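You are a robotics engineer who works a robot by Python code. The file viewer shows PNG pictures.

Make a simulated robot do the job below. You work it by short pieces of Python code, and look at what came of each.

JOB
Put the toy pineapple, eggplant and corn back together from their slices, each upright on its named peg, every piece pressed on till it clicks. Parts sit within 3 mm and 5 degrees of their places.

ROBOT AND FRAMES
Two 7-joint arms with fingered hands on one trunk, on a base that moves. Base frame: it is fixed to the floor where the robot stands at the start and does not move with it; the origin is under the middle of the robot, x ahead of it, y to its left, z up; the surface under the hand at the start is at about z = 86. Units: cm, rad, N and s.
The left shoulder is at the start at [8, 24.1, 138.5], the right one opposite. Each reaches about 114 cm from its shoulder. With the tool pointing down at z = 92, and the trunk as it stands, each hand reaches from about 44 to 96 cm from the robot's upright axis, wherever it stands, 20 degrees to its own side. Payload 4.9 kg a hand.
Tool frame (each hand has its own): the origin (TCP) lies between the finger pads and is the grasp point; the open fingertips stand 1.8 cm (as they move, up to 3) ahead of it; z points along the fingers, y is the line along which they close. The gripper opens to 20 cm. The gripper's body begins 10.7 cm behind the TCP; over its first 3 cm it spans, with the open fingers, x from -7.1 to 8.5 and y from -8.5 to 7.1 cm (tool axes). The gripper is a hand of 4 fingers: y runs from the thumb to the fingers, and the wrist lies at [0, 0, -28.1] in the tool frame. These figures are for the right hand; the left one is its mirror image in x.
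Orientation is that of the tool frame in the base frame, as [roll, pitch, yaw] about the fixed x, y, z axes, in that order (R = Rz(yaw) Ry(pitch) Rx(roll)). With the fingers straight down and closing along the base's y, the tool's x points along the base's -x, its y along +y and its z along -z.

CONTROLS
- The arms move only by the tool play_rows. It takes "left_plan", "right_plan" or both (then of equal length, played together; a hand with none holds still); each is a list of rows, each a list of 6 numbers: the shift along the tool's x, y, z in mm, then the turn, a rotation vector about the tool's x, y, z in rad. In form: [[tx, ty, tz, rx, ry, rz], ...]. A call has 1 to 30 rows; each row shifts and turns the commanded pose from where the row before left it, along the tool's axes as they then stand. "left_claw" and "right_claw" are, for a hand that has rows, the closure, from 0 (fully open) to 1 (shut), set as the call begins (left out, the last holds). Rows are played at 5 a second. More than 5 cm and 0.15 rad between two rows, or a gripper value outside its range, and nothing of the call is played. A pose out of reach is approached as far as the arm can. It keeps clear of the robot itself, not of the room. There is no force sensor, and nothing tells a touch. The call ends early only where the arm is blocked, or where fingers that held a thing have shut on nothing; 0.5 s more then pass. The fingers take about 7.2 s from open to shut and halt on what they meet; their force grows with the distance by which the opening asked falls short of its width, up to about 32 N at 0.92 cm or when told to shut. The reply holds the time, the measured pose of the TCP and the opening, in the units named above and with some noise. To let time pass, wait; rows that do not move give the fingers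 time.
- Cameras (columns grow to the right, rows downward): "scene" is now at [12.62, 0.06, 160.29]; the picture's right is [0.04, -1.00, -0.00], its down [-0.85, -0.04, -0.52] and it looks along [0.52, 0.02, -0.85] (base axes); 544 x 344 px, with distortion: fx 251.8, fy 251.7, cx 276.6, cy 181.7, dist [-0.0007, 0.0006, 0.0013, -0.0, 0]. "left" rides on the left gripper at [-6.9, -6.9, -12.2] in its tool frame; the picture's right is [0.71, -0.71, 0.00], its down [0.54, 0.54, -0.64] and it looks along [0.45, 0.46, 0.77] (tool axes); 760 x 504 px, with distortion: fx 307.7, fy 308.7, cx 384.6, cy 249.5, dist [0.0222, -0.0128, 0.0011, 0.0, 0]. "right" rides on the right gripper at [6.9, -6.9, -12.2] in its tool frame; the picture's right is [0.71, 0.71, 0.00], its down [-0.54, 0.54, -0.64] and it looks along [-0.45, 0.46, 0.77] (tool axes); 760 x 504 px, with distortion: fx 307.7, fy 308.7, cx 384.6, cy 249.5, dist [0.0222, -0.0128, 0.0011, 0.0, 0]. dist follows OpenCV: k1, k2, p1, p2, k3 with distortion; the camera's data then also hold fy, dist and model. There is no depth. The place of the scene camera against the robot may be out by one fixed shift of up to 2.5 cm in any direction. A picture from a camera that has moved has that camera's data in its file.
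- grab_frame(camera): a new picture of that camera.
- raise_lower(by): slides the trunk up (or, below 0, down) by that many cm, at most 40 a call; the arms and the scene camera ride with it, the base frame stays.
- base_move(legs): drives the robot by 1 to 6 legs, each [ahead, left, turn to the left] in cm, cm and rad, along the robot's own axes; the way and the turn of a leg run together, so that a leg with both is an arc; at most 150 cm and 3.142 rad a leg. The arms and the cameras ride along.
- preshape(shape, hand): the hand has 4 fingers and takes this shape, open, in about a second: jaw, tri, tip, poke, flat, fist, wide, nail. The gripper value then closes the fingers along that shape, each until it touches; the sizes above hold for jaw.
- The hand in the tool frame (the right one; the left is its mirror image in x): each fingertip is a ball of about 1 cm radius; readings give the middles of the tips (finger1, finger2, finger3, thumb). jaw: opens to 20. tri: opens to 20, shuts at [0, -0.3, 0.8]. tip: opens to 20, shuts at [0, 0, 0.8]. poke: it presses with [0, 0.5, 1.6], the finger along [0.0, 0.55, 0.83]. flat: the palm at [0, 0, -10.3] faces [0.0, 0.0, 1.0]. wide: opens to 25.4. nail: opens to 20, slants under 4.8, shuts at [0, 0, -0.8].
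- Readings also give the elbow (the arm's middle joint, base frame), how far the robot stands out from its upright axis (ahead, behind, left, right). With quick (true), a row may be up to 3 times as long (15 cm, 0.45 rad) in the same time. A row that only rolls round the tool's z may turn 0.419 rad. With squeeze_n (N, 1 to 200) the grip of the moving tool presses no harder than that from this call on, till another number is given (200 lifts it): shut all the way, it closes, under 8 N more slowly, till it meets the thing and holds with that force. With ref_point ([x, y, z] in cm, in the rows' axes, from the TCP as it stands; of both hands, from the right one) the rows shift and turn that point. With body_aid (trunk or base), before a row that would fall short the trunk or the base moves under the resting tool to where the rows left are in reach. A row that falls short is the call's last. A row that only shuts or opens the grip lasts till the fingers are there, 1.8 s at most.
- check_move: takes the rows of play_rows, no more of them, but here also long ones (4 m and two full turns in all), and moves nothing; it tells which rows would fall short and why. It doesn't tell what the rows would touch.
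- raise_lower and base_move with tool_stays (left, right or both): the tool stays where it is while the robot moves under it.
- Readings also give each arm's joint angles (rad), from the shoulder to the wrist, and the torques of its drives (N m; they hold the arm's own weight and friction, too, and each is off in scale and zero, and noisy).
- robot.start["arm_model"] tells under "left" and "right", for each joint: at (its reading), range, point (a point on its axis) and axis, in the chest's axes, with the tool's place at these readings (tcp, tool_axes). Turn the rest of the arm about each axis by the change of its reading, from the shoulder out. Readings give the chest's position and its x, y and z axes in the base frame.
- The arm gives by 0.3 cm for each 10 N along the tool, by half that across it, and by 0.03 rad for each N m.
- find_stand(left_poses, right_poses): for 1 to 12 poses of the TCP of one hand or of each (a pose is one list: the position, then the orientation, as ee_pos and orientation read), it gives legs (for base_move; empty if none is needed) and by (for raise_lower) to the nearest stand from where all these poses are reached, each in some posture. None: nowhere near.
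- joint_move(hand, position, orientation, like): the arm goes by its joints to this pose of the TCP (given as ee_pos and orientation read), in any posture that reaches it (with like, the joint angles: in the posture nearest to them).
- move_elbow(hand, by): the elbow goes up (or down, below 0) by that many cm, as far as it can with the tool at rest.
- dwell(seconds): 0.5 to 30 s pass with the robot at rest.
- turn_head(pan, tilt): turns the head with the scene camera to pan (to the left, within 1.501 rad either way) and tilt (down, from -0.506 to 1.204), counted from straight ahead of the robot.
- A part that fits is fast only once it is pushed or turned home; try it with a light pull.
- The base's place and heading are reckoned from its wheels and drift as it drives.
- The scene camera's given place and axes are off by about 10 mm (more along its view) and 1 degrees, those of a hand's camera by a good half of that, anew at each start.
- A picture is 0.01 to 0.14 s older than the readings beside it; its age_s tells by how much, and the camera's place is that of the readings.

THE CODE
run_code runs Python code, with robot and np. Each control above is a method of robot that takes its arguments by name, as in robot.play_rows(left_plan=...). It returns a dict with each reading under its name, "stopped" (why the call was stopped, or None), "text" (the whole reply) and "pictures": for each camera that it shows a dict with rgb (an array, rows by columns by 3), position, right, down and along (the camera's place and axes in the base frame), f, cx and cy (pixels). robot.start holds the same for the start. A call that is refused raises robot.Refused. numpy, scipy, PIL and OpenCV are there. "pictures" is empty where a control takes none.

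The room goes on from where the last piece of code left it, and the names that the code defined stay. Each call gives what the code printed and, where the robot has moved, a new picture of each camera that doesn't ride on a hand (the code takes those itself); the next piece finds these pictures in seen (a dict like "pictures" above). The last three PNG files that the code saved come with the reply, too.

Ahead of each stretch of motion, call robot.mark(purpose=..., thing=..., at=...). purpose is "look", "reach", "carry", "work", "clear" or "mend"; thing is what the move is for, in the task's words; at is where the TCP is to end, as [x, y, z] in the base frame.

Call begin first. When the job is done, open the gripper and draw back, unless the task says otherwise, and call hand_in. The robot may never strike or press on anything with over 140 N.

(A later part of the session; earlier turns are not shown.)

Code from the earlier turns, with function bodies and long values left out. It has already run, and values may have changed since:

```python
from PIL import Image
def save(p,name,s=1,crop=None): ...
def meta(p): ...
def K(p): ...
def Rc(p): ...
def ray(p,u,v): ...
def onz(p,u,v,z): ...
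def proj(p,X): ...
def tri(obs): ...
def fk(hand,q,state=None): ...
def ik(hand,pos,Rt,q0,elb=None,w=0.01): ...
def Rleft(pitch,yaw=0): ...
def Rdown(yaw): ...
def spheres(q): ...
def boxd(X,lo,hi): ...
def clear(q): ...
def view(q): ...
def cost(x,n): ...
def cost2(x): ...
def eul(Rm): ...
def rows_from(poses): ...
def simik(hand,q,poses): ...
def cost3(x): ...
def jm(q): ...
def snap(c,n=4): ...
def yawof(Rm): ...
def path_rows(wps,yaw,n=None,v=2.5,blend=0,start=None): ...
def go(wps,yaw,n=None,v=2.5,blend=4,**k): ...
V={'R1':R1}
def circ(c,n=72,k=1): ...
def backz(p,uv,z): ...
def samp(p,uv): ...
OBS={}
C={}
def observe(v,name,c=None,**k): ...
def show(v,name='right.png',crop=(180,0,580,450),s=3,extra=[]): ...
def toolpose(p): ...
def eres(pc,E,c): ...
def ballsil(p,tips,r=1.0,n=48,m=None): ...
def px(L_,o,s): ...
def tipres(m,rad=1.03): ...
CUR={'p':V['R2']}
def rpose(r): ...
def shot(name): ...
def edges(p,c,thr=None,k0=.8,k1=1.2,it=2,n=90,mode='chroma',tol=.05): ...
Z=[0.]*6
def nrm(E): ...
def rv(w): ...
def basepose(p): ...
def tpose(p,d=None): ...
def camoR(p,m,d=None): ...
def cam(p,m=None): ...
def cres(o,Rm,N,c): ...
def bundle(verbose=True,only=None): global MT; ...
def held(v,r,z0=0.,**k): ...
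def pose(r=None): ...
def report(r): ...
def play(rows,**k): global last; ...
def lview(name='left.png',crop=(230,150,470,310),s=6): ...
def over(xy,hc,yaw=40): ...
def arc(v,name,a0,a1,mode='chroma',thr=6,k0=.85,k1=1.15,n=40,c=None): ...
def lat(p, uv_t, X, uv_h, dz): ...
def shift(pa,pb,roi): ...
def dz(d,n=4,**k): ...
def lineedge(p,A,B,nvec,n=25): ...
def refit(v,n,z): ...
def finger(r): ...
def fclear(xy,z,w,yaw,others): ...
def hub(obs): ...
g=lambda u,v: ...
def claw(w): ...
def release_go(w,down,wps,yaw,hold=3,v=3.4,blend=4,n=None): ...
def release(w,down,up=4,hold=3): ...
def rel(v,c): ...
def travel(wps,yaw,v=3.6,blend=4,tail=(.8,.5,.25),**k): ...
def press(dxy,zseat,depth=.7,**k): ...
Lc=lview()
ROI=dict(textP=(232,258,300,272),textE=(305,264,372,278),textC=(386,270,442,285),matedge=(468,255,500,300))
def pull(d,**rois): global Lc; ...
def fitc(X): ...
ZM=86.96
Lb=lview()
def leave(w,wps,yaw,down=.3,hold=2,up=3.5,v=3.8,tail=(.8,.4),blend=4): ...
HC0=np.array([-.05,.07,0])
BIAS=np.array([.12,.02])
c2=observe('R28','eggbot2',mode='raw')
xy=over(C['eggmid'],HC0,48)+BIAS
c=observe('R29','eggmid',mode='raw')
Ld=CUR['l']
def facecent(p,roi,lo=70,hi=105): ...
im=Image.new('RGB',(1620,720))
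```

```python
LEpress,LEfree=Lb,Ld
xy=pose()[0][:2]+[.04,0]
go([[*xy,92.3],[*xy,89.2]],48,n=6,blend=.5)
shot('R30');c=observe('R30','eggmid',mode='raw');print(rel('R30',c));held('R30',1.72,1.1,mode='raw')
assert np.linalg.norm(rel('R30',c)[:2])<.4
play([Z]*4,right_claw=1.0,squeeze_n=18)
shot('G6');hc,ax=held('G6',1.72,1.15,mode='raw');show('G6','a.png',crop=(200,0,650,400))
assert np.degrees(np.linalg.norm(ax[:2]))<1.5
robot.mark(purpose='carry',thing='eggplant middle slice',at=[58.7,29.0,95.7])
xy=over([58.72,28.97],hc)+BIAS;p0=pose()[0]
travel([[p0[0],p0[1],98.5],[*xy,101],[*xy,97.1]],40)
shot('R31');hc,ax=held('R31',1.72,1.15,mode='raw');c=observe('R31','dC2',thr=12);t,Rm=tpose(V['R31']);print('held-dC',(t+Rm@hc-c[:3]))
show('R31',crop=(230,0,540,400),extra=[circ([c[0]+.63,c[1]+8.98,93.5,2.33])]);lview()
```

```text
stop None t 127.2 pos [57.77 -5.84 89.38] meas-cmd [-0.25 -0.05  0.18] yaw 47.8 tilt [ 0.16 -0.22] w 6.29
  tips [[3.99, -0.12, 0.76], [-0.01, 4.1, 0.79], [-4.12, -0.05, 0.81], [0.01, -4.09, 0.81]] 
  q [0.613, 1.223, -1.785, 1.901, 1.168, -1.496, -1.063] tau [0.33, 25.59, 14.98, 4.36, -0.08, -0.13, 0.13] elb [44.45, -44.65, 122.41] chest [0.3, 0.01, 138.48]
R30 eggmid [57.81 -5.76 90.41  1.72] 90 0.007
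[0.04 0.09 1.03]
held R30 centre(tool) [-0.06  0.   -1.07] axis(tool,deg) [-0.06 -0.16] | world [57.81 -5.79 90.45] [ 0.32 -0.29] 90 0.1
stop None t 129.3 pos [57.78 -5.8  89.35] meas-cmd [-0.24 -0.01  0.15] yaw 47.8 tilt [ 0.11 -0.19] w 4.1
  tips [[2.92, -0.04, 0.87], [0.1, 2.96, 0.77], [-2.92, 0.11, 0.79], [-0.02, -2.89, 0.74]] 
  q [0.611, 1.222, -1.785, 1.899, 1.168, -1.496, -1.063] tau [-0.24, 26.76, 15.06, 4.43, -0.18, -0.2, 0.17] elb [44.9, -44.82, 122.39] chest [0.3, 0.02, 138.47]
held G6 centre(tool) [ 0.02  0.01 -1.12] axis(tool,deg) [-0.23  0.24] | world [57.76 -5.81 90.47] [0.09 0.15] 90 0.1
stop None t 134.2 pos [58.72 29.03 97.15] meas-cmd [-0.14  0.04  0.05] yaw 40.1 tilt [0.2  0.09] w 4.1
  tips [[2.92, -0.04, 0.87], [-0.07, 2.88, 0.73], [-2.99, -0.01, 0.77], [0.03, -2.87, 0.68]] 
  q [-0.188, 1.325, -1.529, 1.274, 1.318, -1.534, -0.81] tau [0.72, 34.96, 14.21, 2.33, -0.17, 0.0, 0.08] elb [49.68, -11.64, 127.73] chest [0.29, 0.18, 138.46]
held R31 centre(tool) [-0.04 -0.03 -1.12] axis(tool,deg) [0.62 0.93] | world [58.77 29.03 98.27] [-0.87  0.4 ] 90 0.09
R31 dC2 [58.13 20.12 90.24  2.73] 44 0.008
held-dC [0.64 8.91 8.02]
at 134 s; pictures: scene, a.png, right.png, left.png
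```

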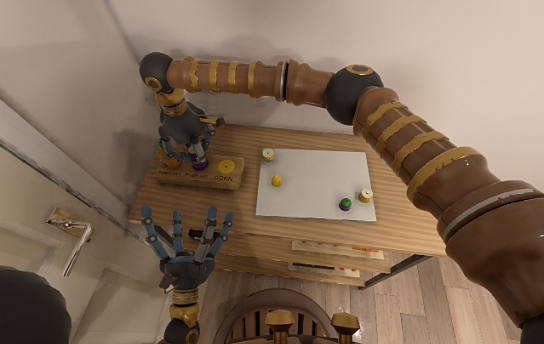

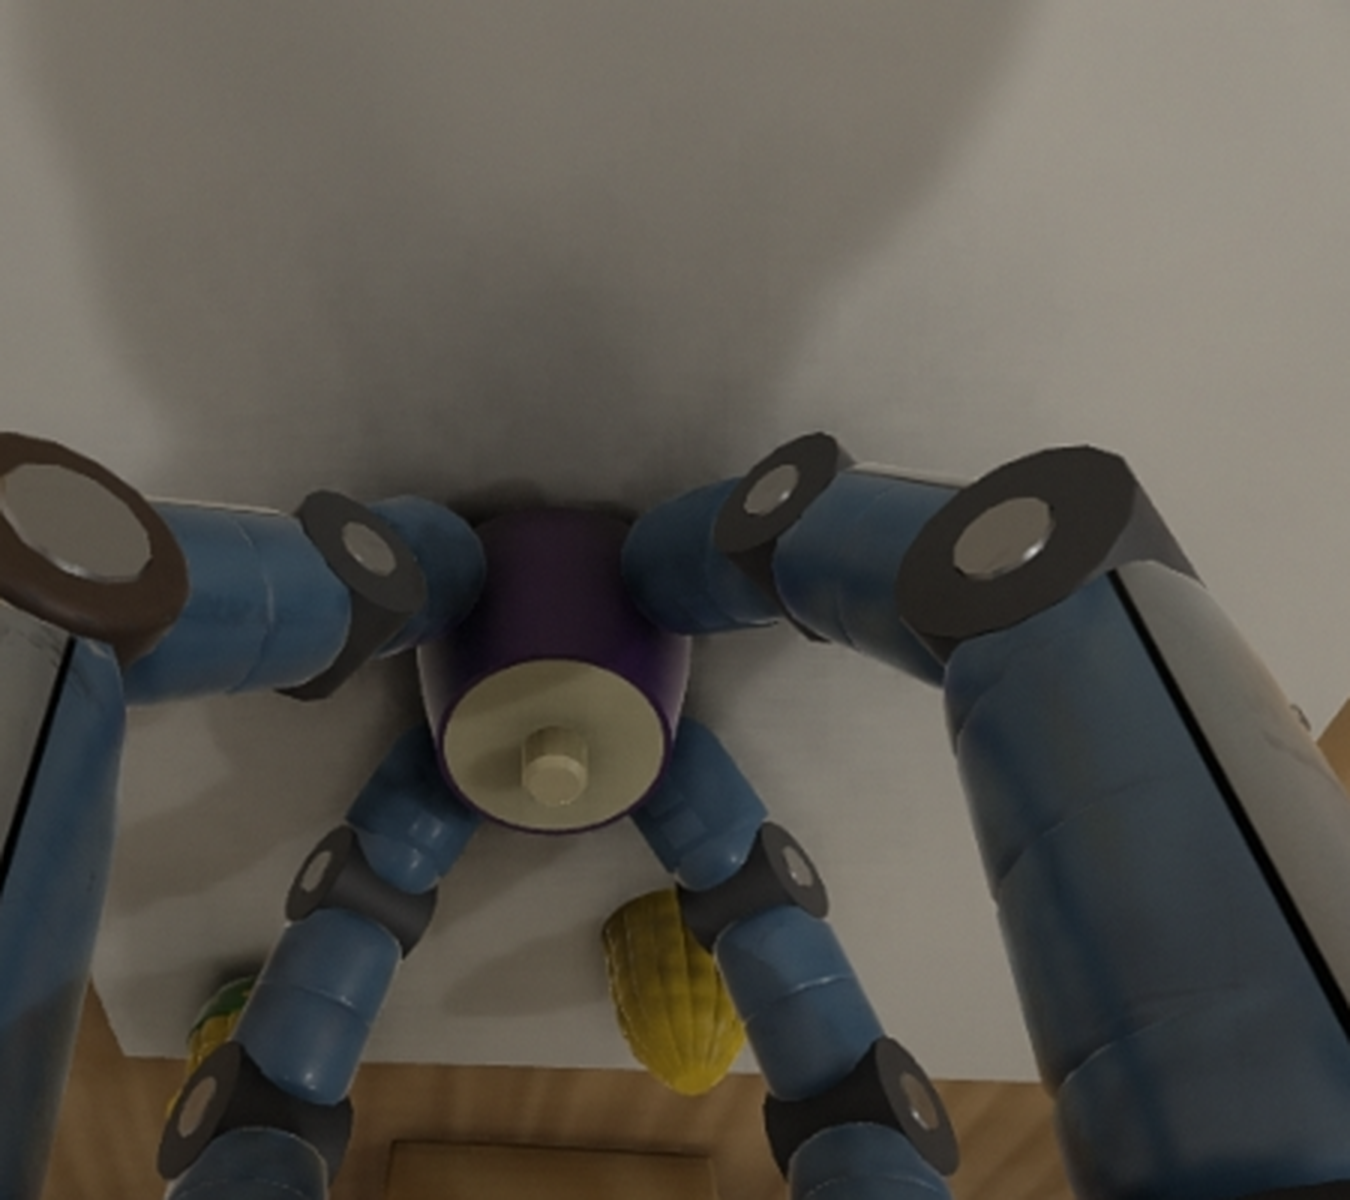

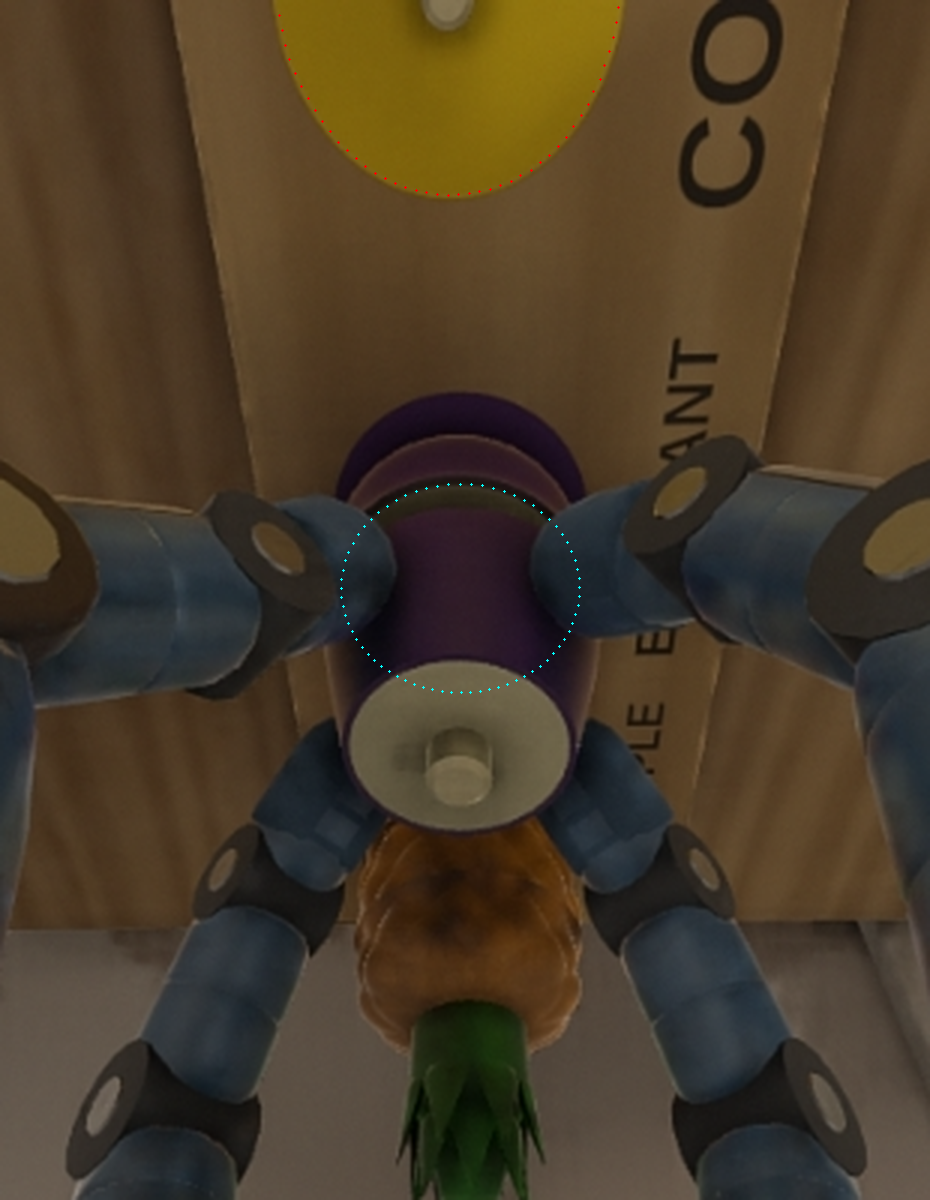

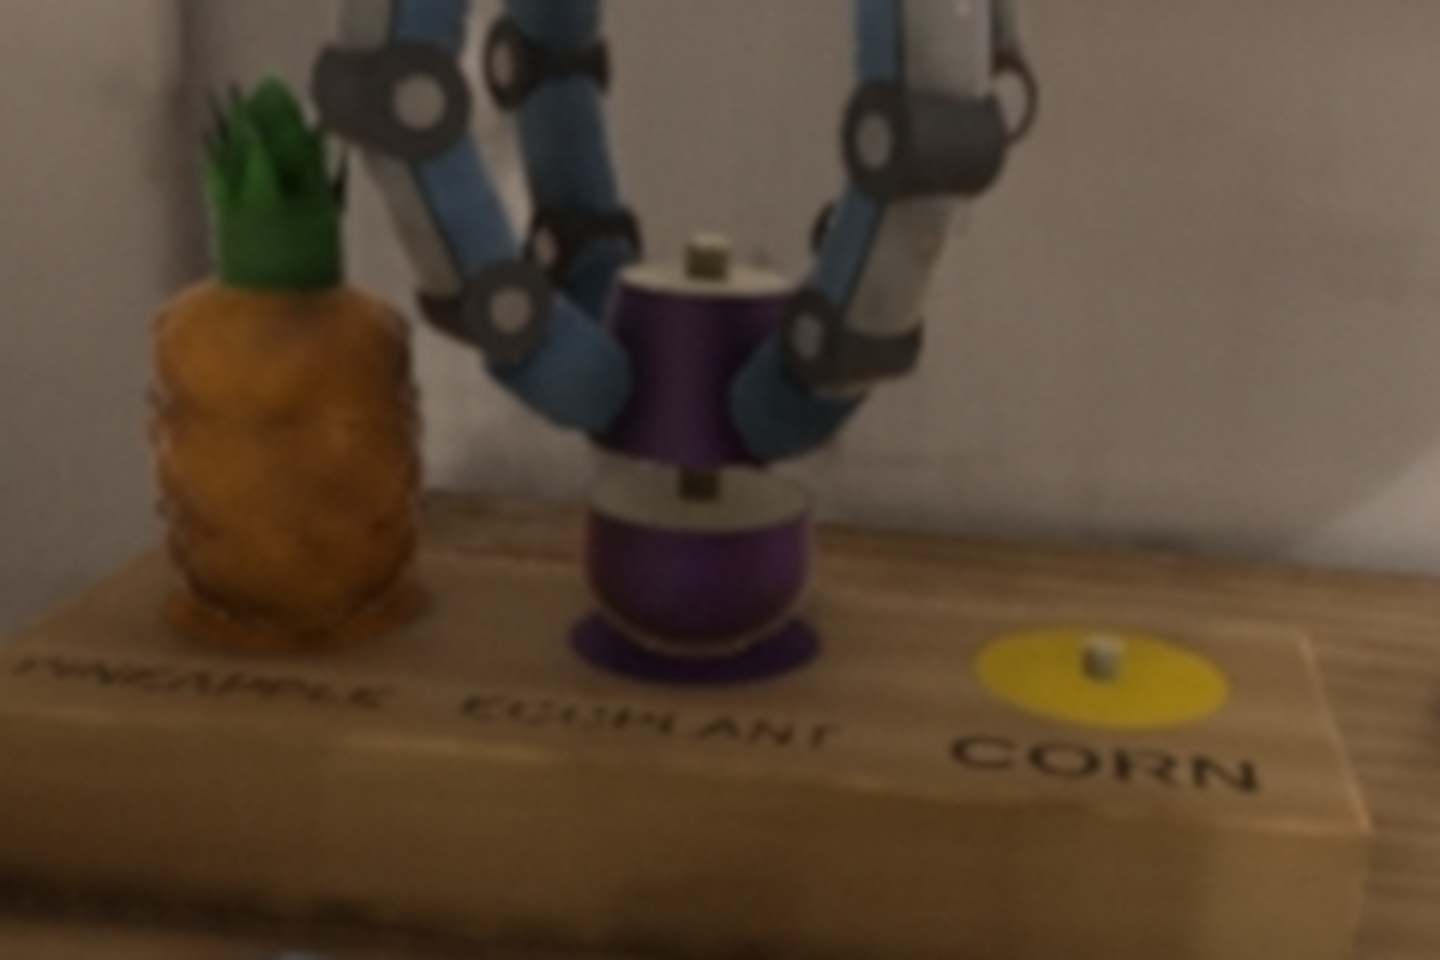

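```python
def press(dxy,zseat,depth=.7,axis=None,below=2.3,**k):
    p0,R0=pose();R1_=R0;xy=p0[:2]+np.array(dxy)
    if axis is not None:
        Q=rv(np.cross(axis,[0,0,-1.]));R1_=Q@R0;xy=xy+((R0-R1_)@np.array([0,0,below]))[:2]
    zs=np.linspace(p0[2]-.3,zseat-depth,int(np.ceil((p0[2]-.3-zseat+depth)/.22))+1)
    return play(rows_from([(p0,R0)]+[(np.r_[xy,z],R1_) for z in zs]),**k)
La=CUR['l']
robot.mark(purpose='work',thing='press eggplant middle slice on',at=[58.7,29.0,95.7])
press([.05,.04],95.68,depth=.8,axis=Rm@ax)
shot('R32');hc,ax=held('R32',1.72,1.15,mode='raw');c=observe('R32','dC2',thr=12);t,Rm=tpose(V['R32']);print('held-dC',(t+Rm@hc-c[:3]))
show('R32',crop=(230,0,540,400));Lb=lview()
for nm,A in dict(press=LEpress,hover=La).items():
    print(nm,{n:shift(A,Lb,roi).round(2).tolist() for n,roi in dict(low=(336,254,352,262),disc=(330,261,362,268),crown=(262,158,280,200),dC=(390,252,440,275)).items()})
```

```text
stop None t 136.4 pos [58.73 29.07 95.65] meas-cmd [-0.14  0.01  0.77] yaw 40.1 tilt [ 1.03 -0.43] w 4.15
  tips [[2.92, -0.04, 0.87], [-0.07, 2.88, 0.73], [-2.9, 0.0, 0.79], [-0.02, -2.91, 0.71]] 
  q [-0.202, 1.309, -1.539, 1.255, 1.292, -1.524, -0.812] tau [0.39, 28.65, 10.09, 0.67, -0.79, 0.54, 0.1] elb [49.46, -11.28, 127.18] chest [0.2, 0.2, 138.5]
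held R32 centre(tool) [-0.01 -0.05 -1.16] axis(tool,deg) [0.49 1.08] | world [58.75 29.05 96.82] [-0.04  0.08] 90 0.08
R32 dC2 [58.11 20.1  90.24  2.73] 44 0.015
held-dC [0.64 8.94 6.57]
press {'low': [-0.3, 0.06], 'disc': [-0.67, -0.18], 'crown': [0.15, 0.13], 'dC': [-0.17, 0.07]}
hover {'low': [0.14, 0.97], 'disc': [-0.49, 0.06], 'crown': [-0.19, 0.33], 'dC': [-0.4, 0.03]}
at 136 s; pictures: scene, right.png, left.png
```

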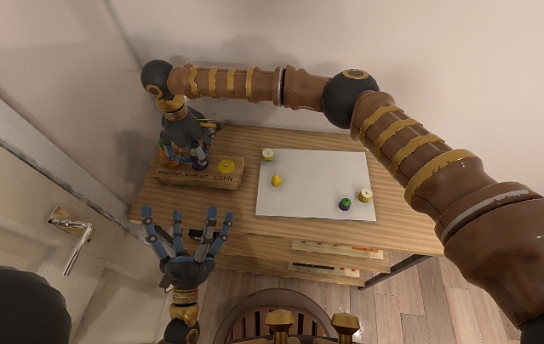

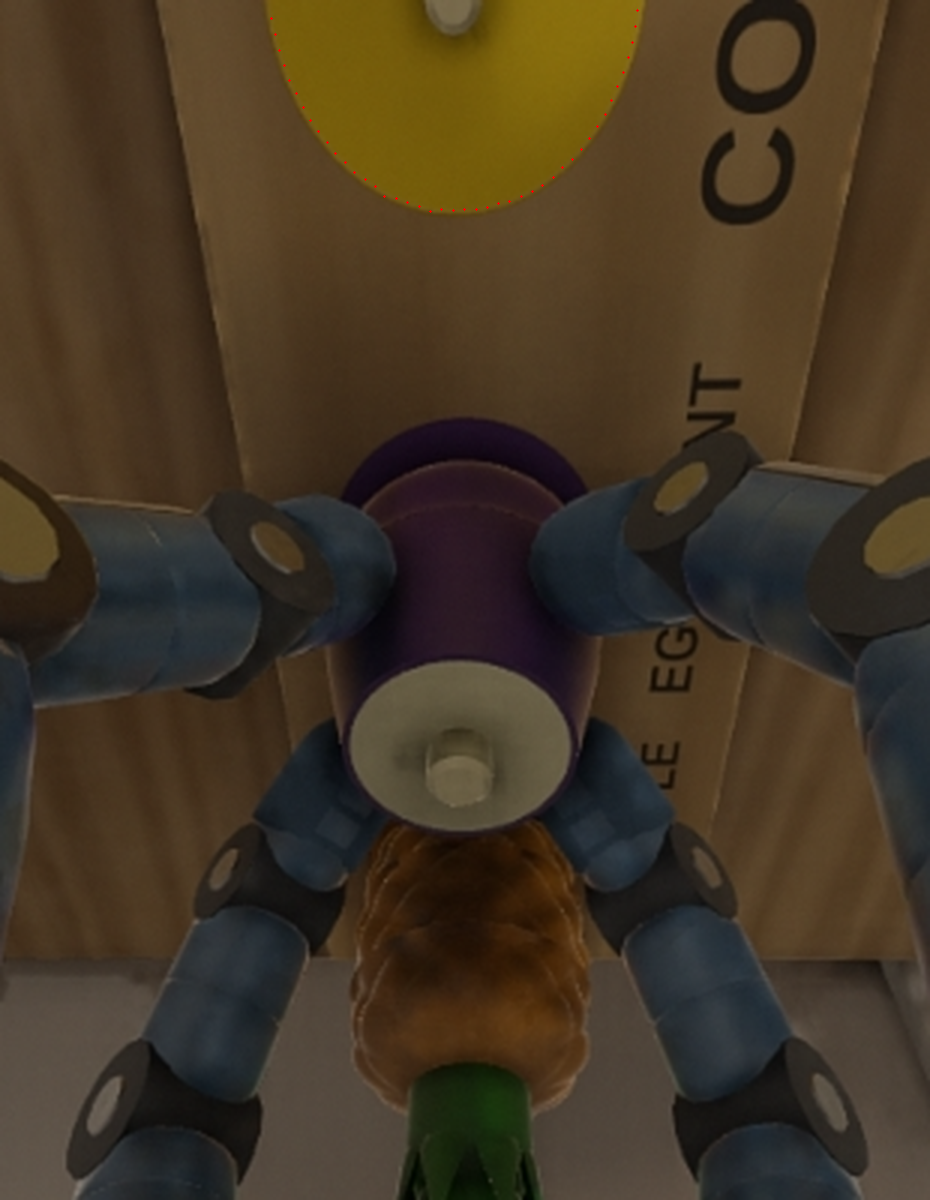

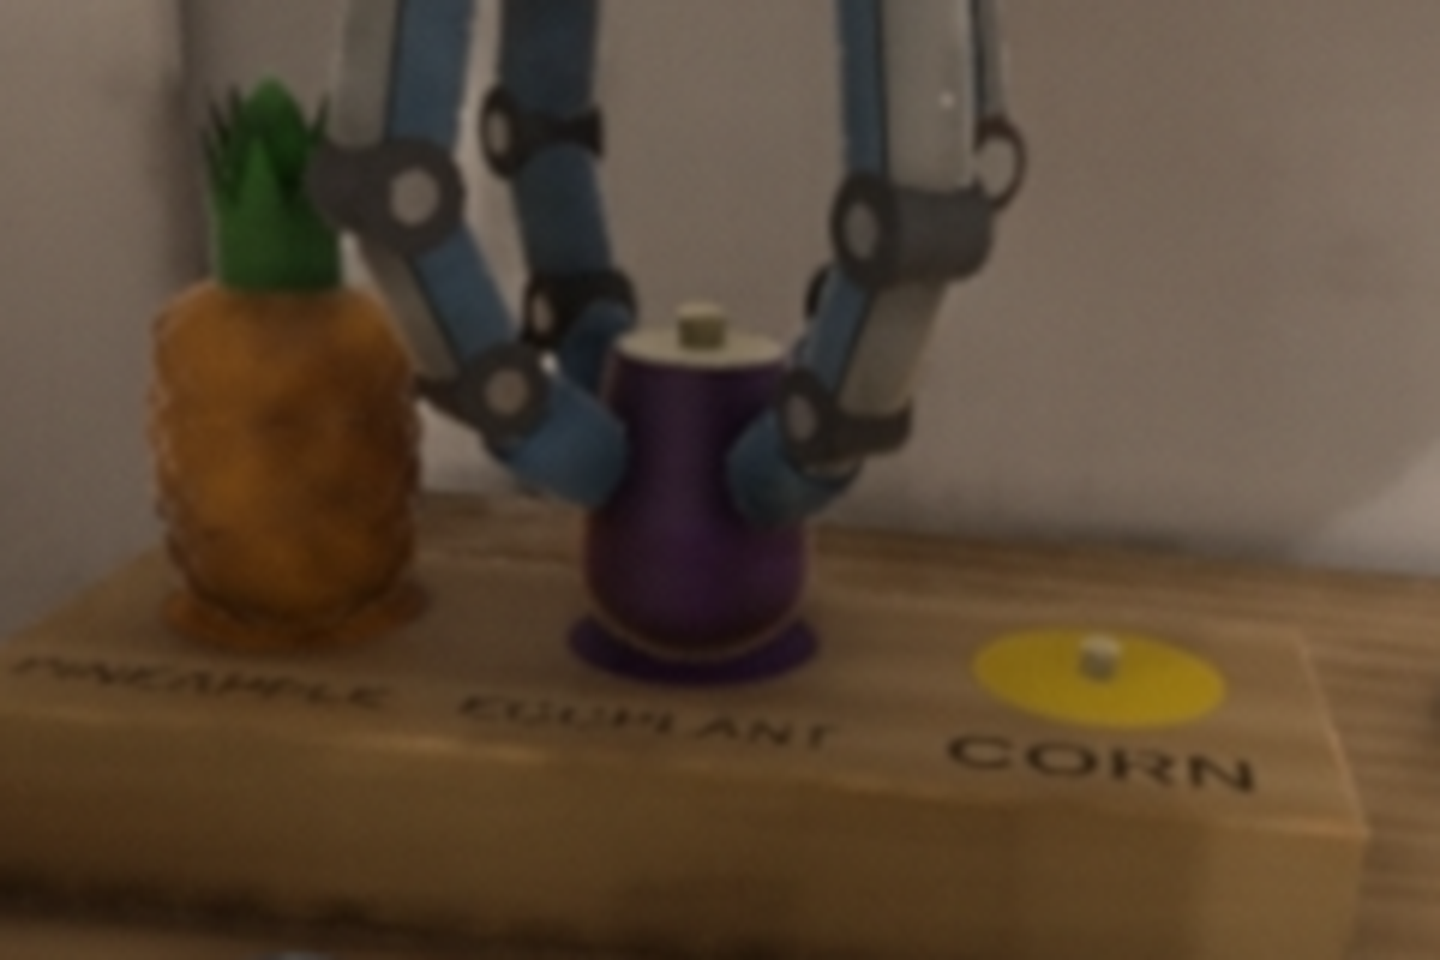

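```python
ROI=dict(disc=(330,261,362,268),crown=(262,158,280,200),textC=(386,270,442,285),matedge=(468,255,500,300))
robot.mark(purpose='work',thing='light pull on eggplant middle slice',at=[58.7,29.0,95.9])
pull(1.02,piece=(334,198,360,215),low=(336,254,352,262),hand=(285,170,310,195))
```

```text
stop None t 137.4 pos [58.69 29.02 95.73] meas-cmd [-0.18 -0.03 -0.17] yaw 40.0 tilt [ 1.   -0.58] w 4.12
  tips [[2.92, -0.04, 0.87], [-0.07, 2.88, 0.73], [-2.9, 0.0, 0.79], [-0.02, -2.85, 0.77]] 
  q [-0.199, 1.309, -1.538, 1.262, 1.292, -1.529, -0.806] tau [1.07, 39.07, 17.0, 2.99, -0.33, -0.25, 0.29] elb [49.57, -11.58, 127.03] chest [0.25, 0.26, 138.47]
{'piece': [0.26, -0.38], 'low': [0.44, -0.15], 'hand': [0.19, -0.93], 'disc': [0.48, -0.19], 'crown': [0.19, -0.55], 'textC': [0.56, -0.12], 'matedge': [0.62, -0.06]}
at 137 s; pictures: scene, left.png
```

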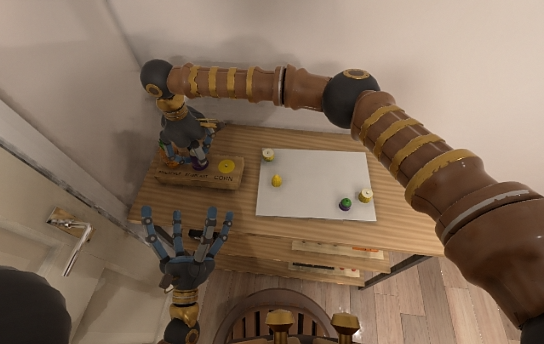

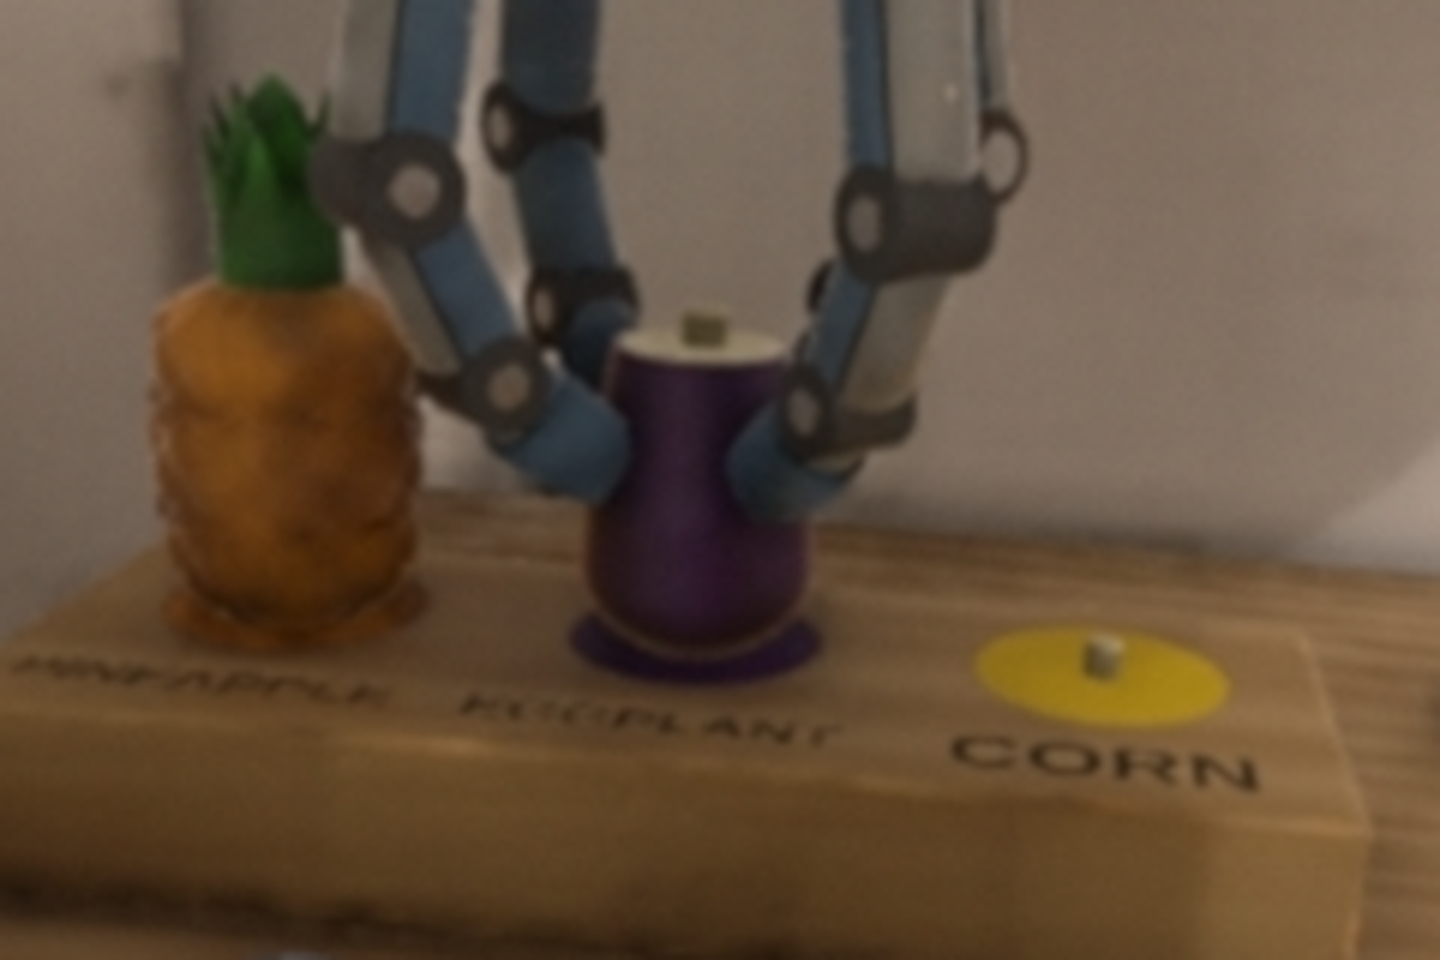

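```python
robot.mark(purpose='clear',thing='eggplant middle slice',at=[58.7,29.0,95.55])
dz(-.35,2)
xy=over([46.65,-19.25],HC0,68)+BIAS
robot.mark(purpose='reach',thing='eggplant top piece',at=[46.65,-19.3,89.3])
leave(5.2,[[58.2,23,101.5],[*xy,98.5],[*xy,94.5]],68,down=0,hold=1,up=4)
shot('R33');Ld=lview()
print({n:shift(Lb,Ld,roi).round(2).tolist() for n,roi in dict(piece=(337,204,356,215),low=(336,254,352,262),**ROI).items()})
show('R33',crop=(180,0,600,400),extra=[circ([46.65,-19.25,ZM,1.87]),[[46.65,-19.25,91.45]]])
```

```text
stop None t 138.2 pos [58.71 29.02 95.7 ] meas-cmd [-0.17 -0.03  0.15] yaw 40.0 tilt [ 1.01 -0.46] w 4.13
  tips [[2.92, -0.04, 0.87], [-0.07, 2.88, 0.73], [-2.9, 0.0, 0.79], [0.07, -2.94, 0.71]] 
  q [-0.199, 1.307, -1.536, 1.258, 1.29, -1.527, -0.81] tau [1.02, 35.8, 14.01, 1.68, -0.85, 0.02, 0.1] elb [49.45, -11.54, 126.92] chest [0.24, 0.27, 138.52]
stop None t 144.4 pos [ 46.57 -19.33  94.69] meas-cmd [-0.25 -0.02  0.19] yaw 67.9 tilt [-0.12  0.17] w 5.15
  tips [[3.7, -0.03, 0.8], [0.06, 3.48, 0.81], [-3.47, -0.02, 0.76], [0.02, -3.62, 0.9]] 
  q [1.018, 1.339, -1.888, 2.327, 1.185, -1.506, -1.396] tau [0.31, 23.45, 12.64, 3.82, 0.02, -0.03, 0.31] elb [34.08, -58.9, 126.78] chest [0.14, -0.0, 138.6]
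{'piece': [-1.08, 0.0], 'low': [-1.43, 0.03], 'disc': [-0.76, 0.23], 'crown': [-1.22, 0.05], 'textC': [0.23, 11.79], 'matedge': [-0.49, -0.04]}
at 144 s; pictures: scene, left.png, right.png
```

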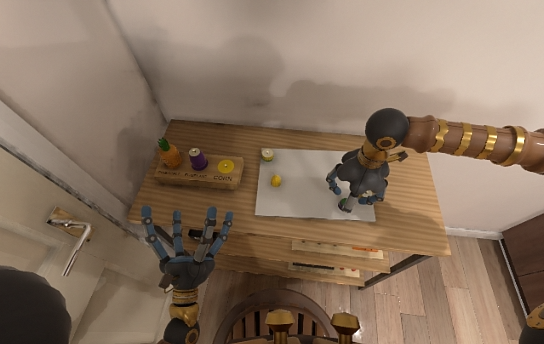

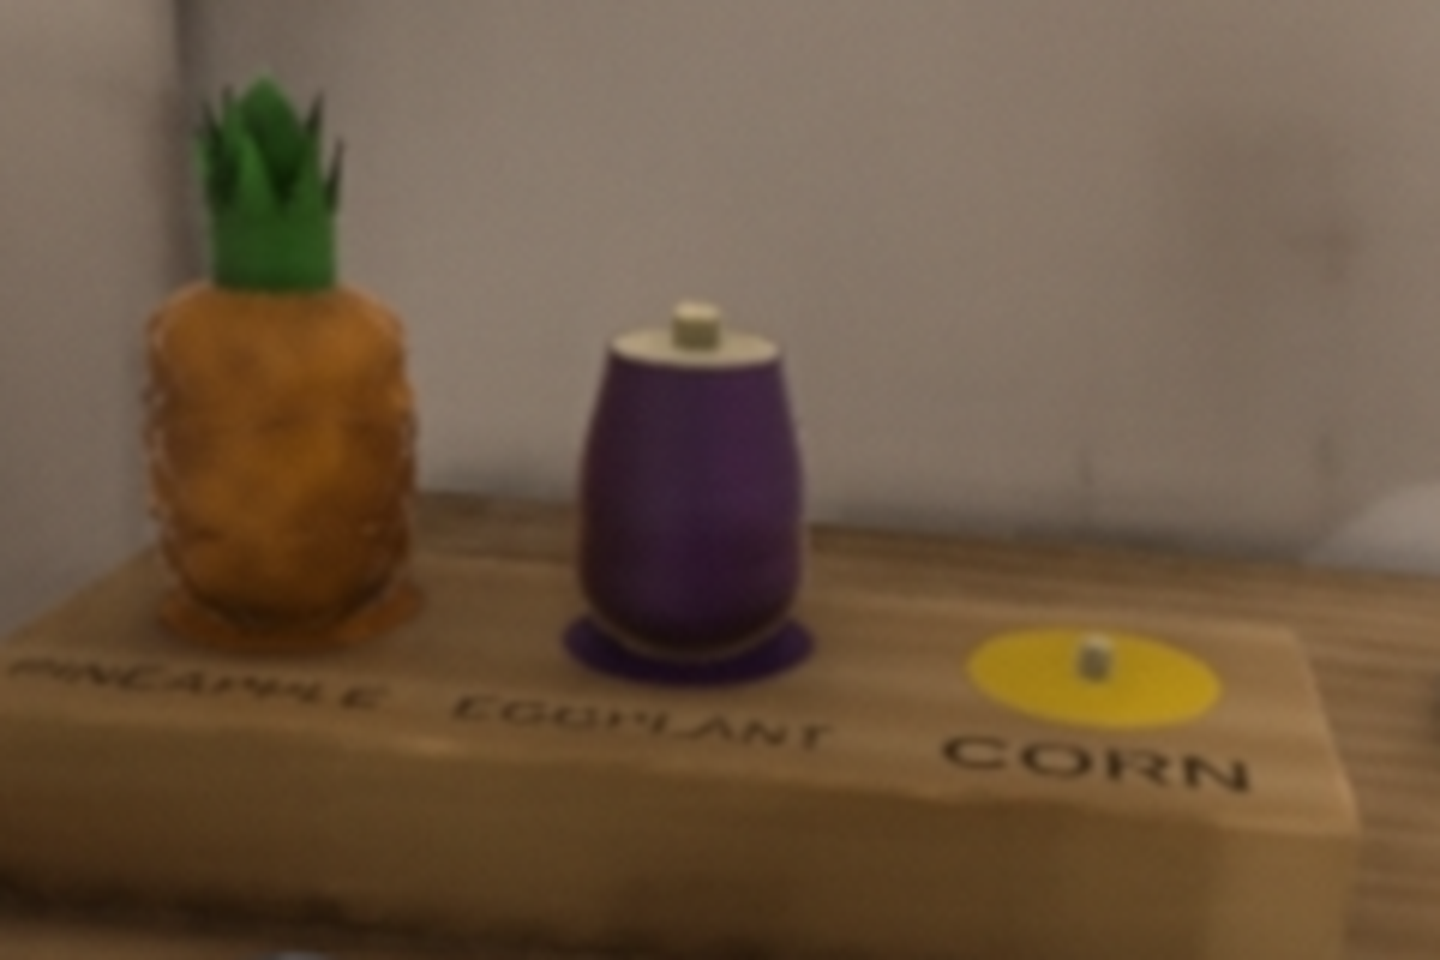

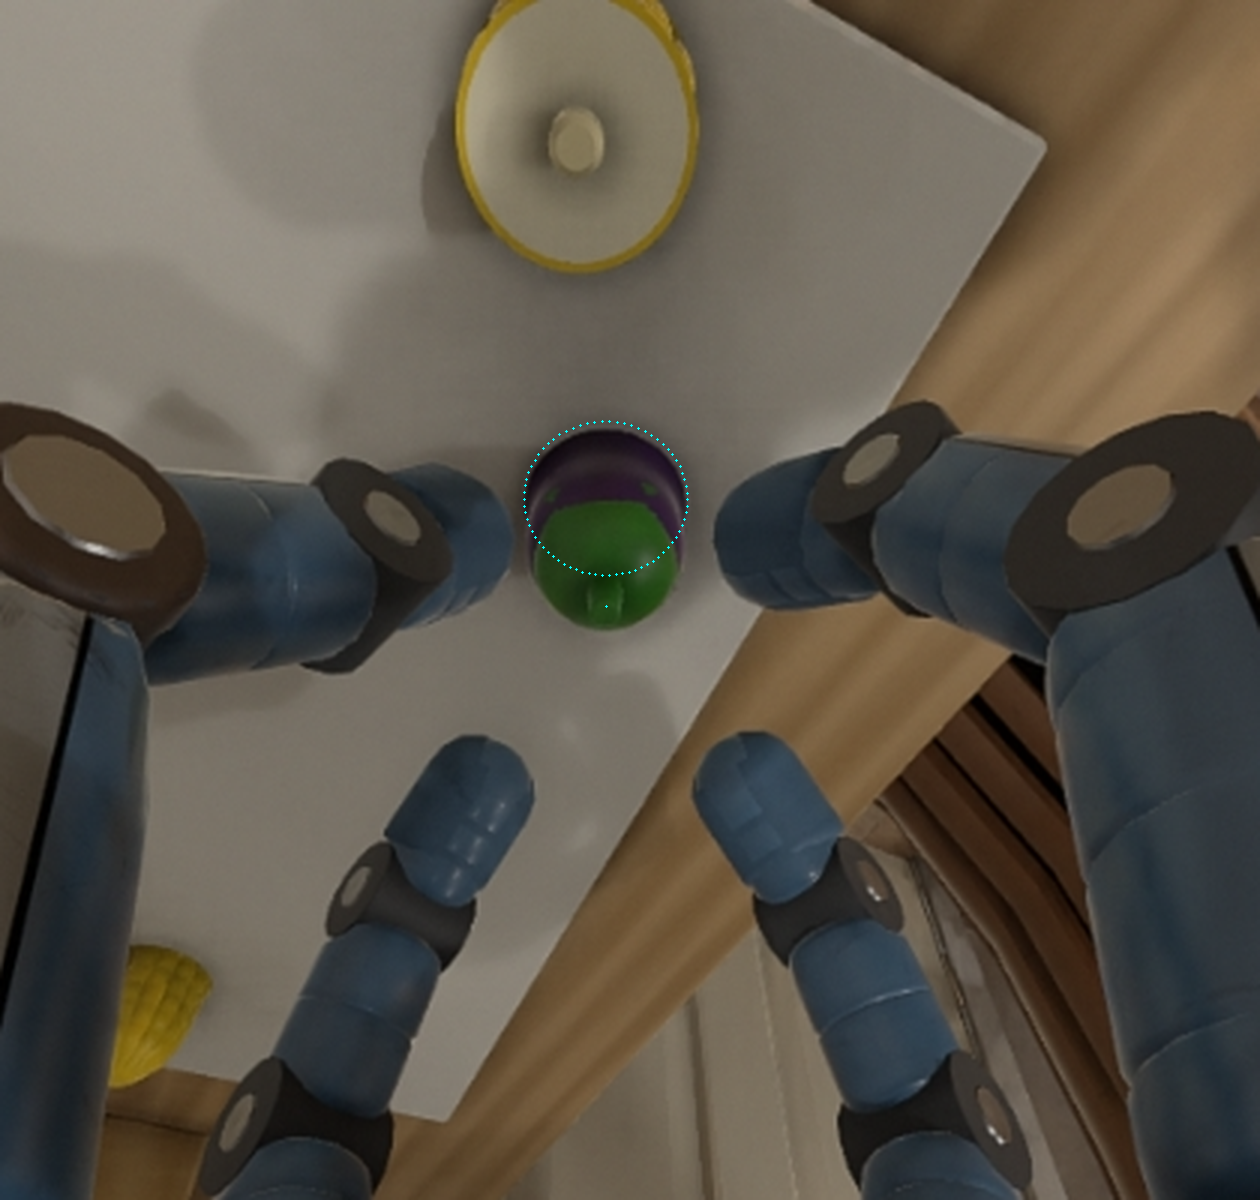

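```python
C['cornmid']=np.array([49.9,-26.1,90.3,1.9]);OBS.pop(('R1','cornmid'),None)
for v in ['R33','R24','R25']: observe(v,'cornmid',k0=.7,k1=1.3,it=3)
xy=pose()[0][:2]+[.09,.11]
go([[*xy,93],[*xy,89.15]],68,n=7,blend=.5)
shot('R34');observe('R34','cornmid',k0=.7,k1=1.3,it=3);show('R34','a.png',crop=(280,120,490,330),s=5,extra=[circ([46.61,-19.14,ZM,1.85],36),[[46.61,-19.14,91.45]]])
play([Z]*4,right_claw=1.0,squeeze_n=18)
shot('G7');show('G7','b.png',crop=(280,120,490,330),s=5,extra=[circ([46.61,-19.14,ZM,1.85],36),[[46.61,-19.14,91.45]]])
print(shift(V['R34'],V['G7'],(370,240,400,280)),shift(V['R34'],V['G7'],(373,170,397,200)))
```

```text
R33 cornmid [ 49.87 -25.9   90.3    1.65] 80 0.004
R24 cornmid [ 49.89 -25.97  90.3    1.65] 67 0.004
R25 cornmid [ 49.84 -25.99  90.3    1.65] 67 0.003
stop None t 146.9 pos [ 46.68 -19.05  89.27] meas-cmd [-0.22  0.14  0.12] yaw 68.0 tilt [-0.19  0.13] w 5.15
  tips [[3.7, -0.03, 0.8], [0.06, 3.48, 0.81], [-3.47, -0.02, 0.76], [0.02, -3.62, 0.9]] 
  q [1.011, 1.281, -1.984, 2.258, 1.086, -1.452, -1.421] tau [0.02, 21.96, 13.14, 4.85, 0.04, -0.3, 0.14] elb [33.87, -58.19, 124.08] chest [0.15, 0.01, 138.6]
R34 cornmid [ 49.74 -25.92  90.3    1.65] 79 0.004
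stop None t 148.9 pos [ 46.68 -19.06  89.27] meas-cmd [-0.22  0.13  0.12] yaw 68.0 tilt [-0.18  0.13] w 2.64
  tips [[2.29, 0.03, 0.82], [-0.05, 2.38, 0.77], [-2.26, -0.04, 0.78], [-0.02, -2.22, 0.72]] 
  q [1.011, 1.281, -1.984, 2.258, 1.086, -1.452, -1.421] tau [0.09, 22.12, 13.0, 4.98, -0.01, -0.19, 0.21] elb [33.87, -58.19, 124.08] chest [0.15, 0.01, 138.6]
[-1.25  2.86] [0.85 2.42]
at 149 s; pictures: scene, a.png, b.png
```

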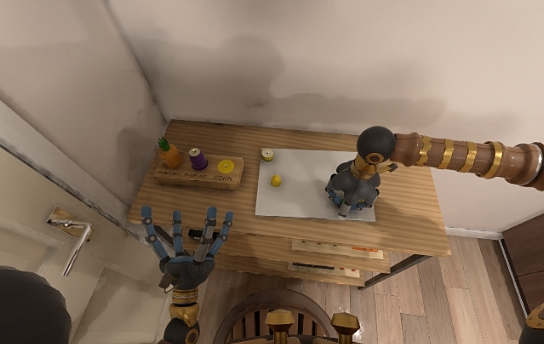

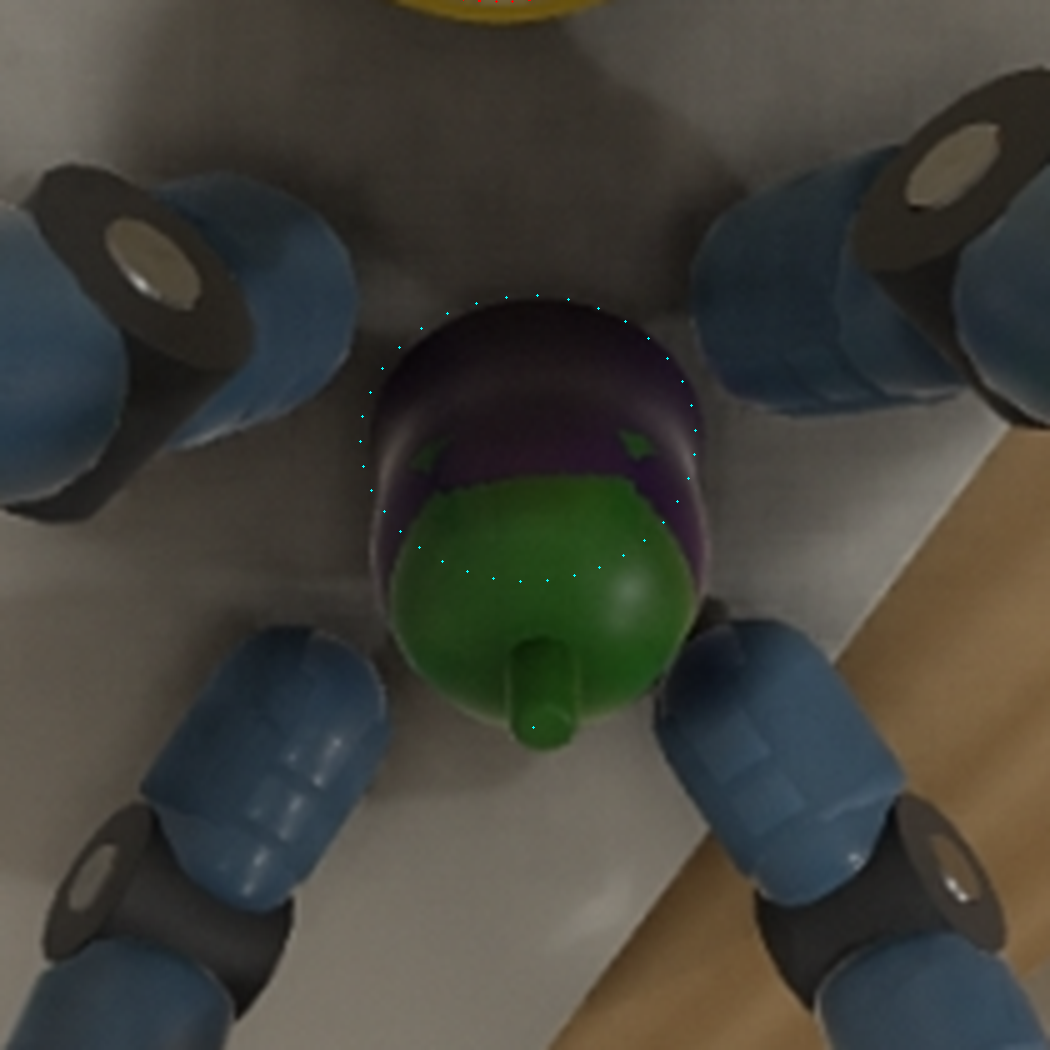

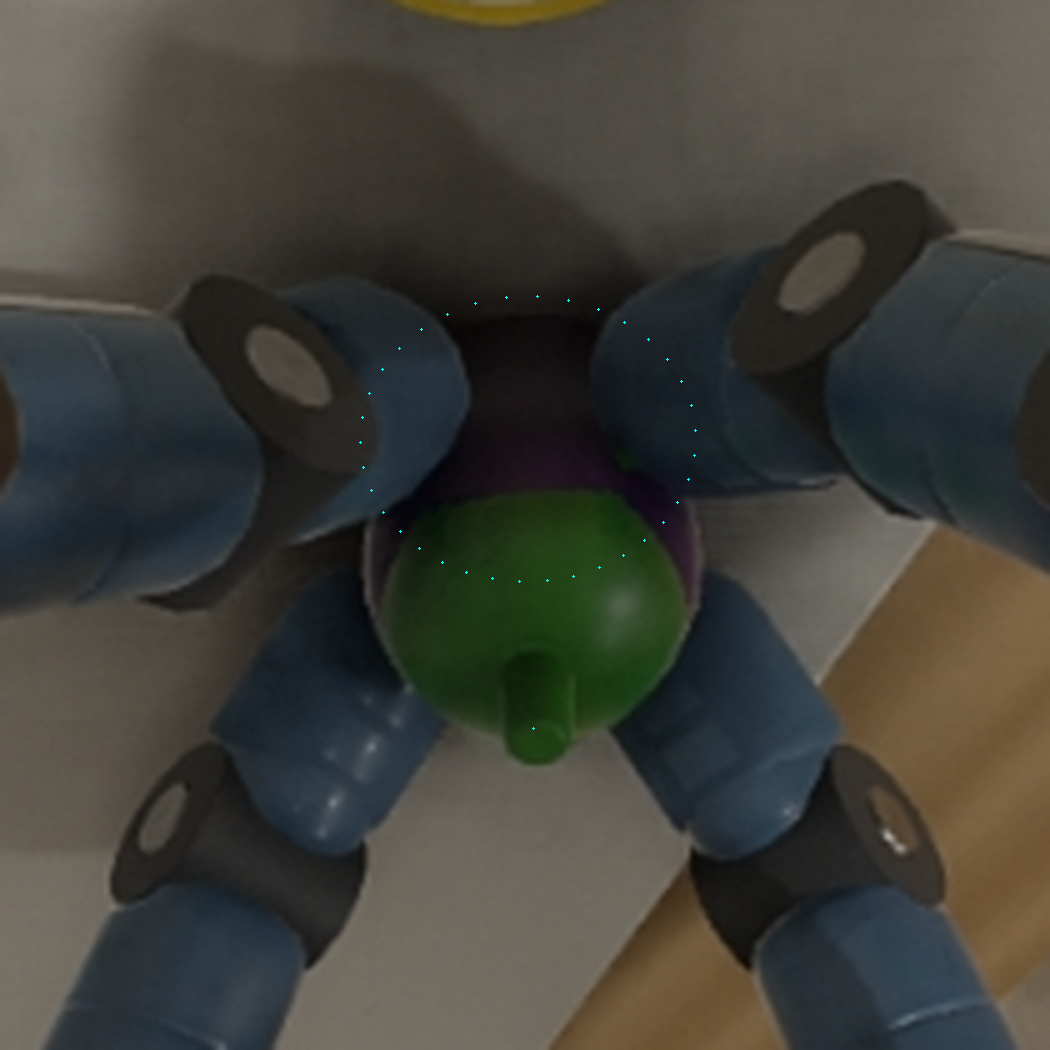

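```python
robot.mark(purpose='carry',thing='eggplant top piece',at=[58.7,28.9,99.1])
hc=np.array([-.02,.11,0]);xy=over([58.72,29.03],hc)+BIAS;p0=pose()[0]
travel([[p0[0],p0[1],98.5],[*xy,104.5],[*xy,100.4]],40)
shot('R35');c=observe('R35','dC2',thr=12);t,Rm=tpose(V['R35']);print('held-dC',(t+Rm@hc-c[:3]),shift(V['G7'],V['R35'],(370,205,400,265)))
show('R35',crop=(230,0,540,400),extra=[circ([c[0]+.63,c[1]+8.97,96.85,1.72]),circ([c[0]+.63,c[1]+8.97,90.24,2.78]),[[c[0]+.63,c[1]+8.97,t[2]+2.2]]]);lview(crop=(250,120,450,290),s=7)
```

```text
stop None t 154.9 pos [ 58.95  29.02 100.34] meas-cmd [ 0.06  0.07 -0.06] yaw 40.2 tilt [0.16 0.09] w 2.66
  tips [[2.29, 0.03, 0.82], [-0.05, 2.38, 0.77], [-2.26, -0.04, 0.78], [-0.07, -2.08, 0.76]] 
  q [-0.188, 1.349, -1.487, 1.288, 1.33, -1.583, -0.808] tau [0.58, 36.12, 15.05, 3.61, 0.05, -0.27, 0.13] elb [50.44, -12.08, 129.02] chest [0.35, 0.3, 138.48]
R35 dC2 [58.17 20.05 90.24  2.71] 42 0.013
held-dC [ 0.73  9.07 10.1 ] [-0.36 -0.36]
at 155 s; pictures: scene, right.png, left.png
```

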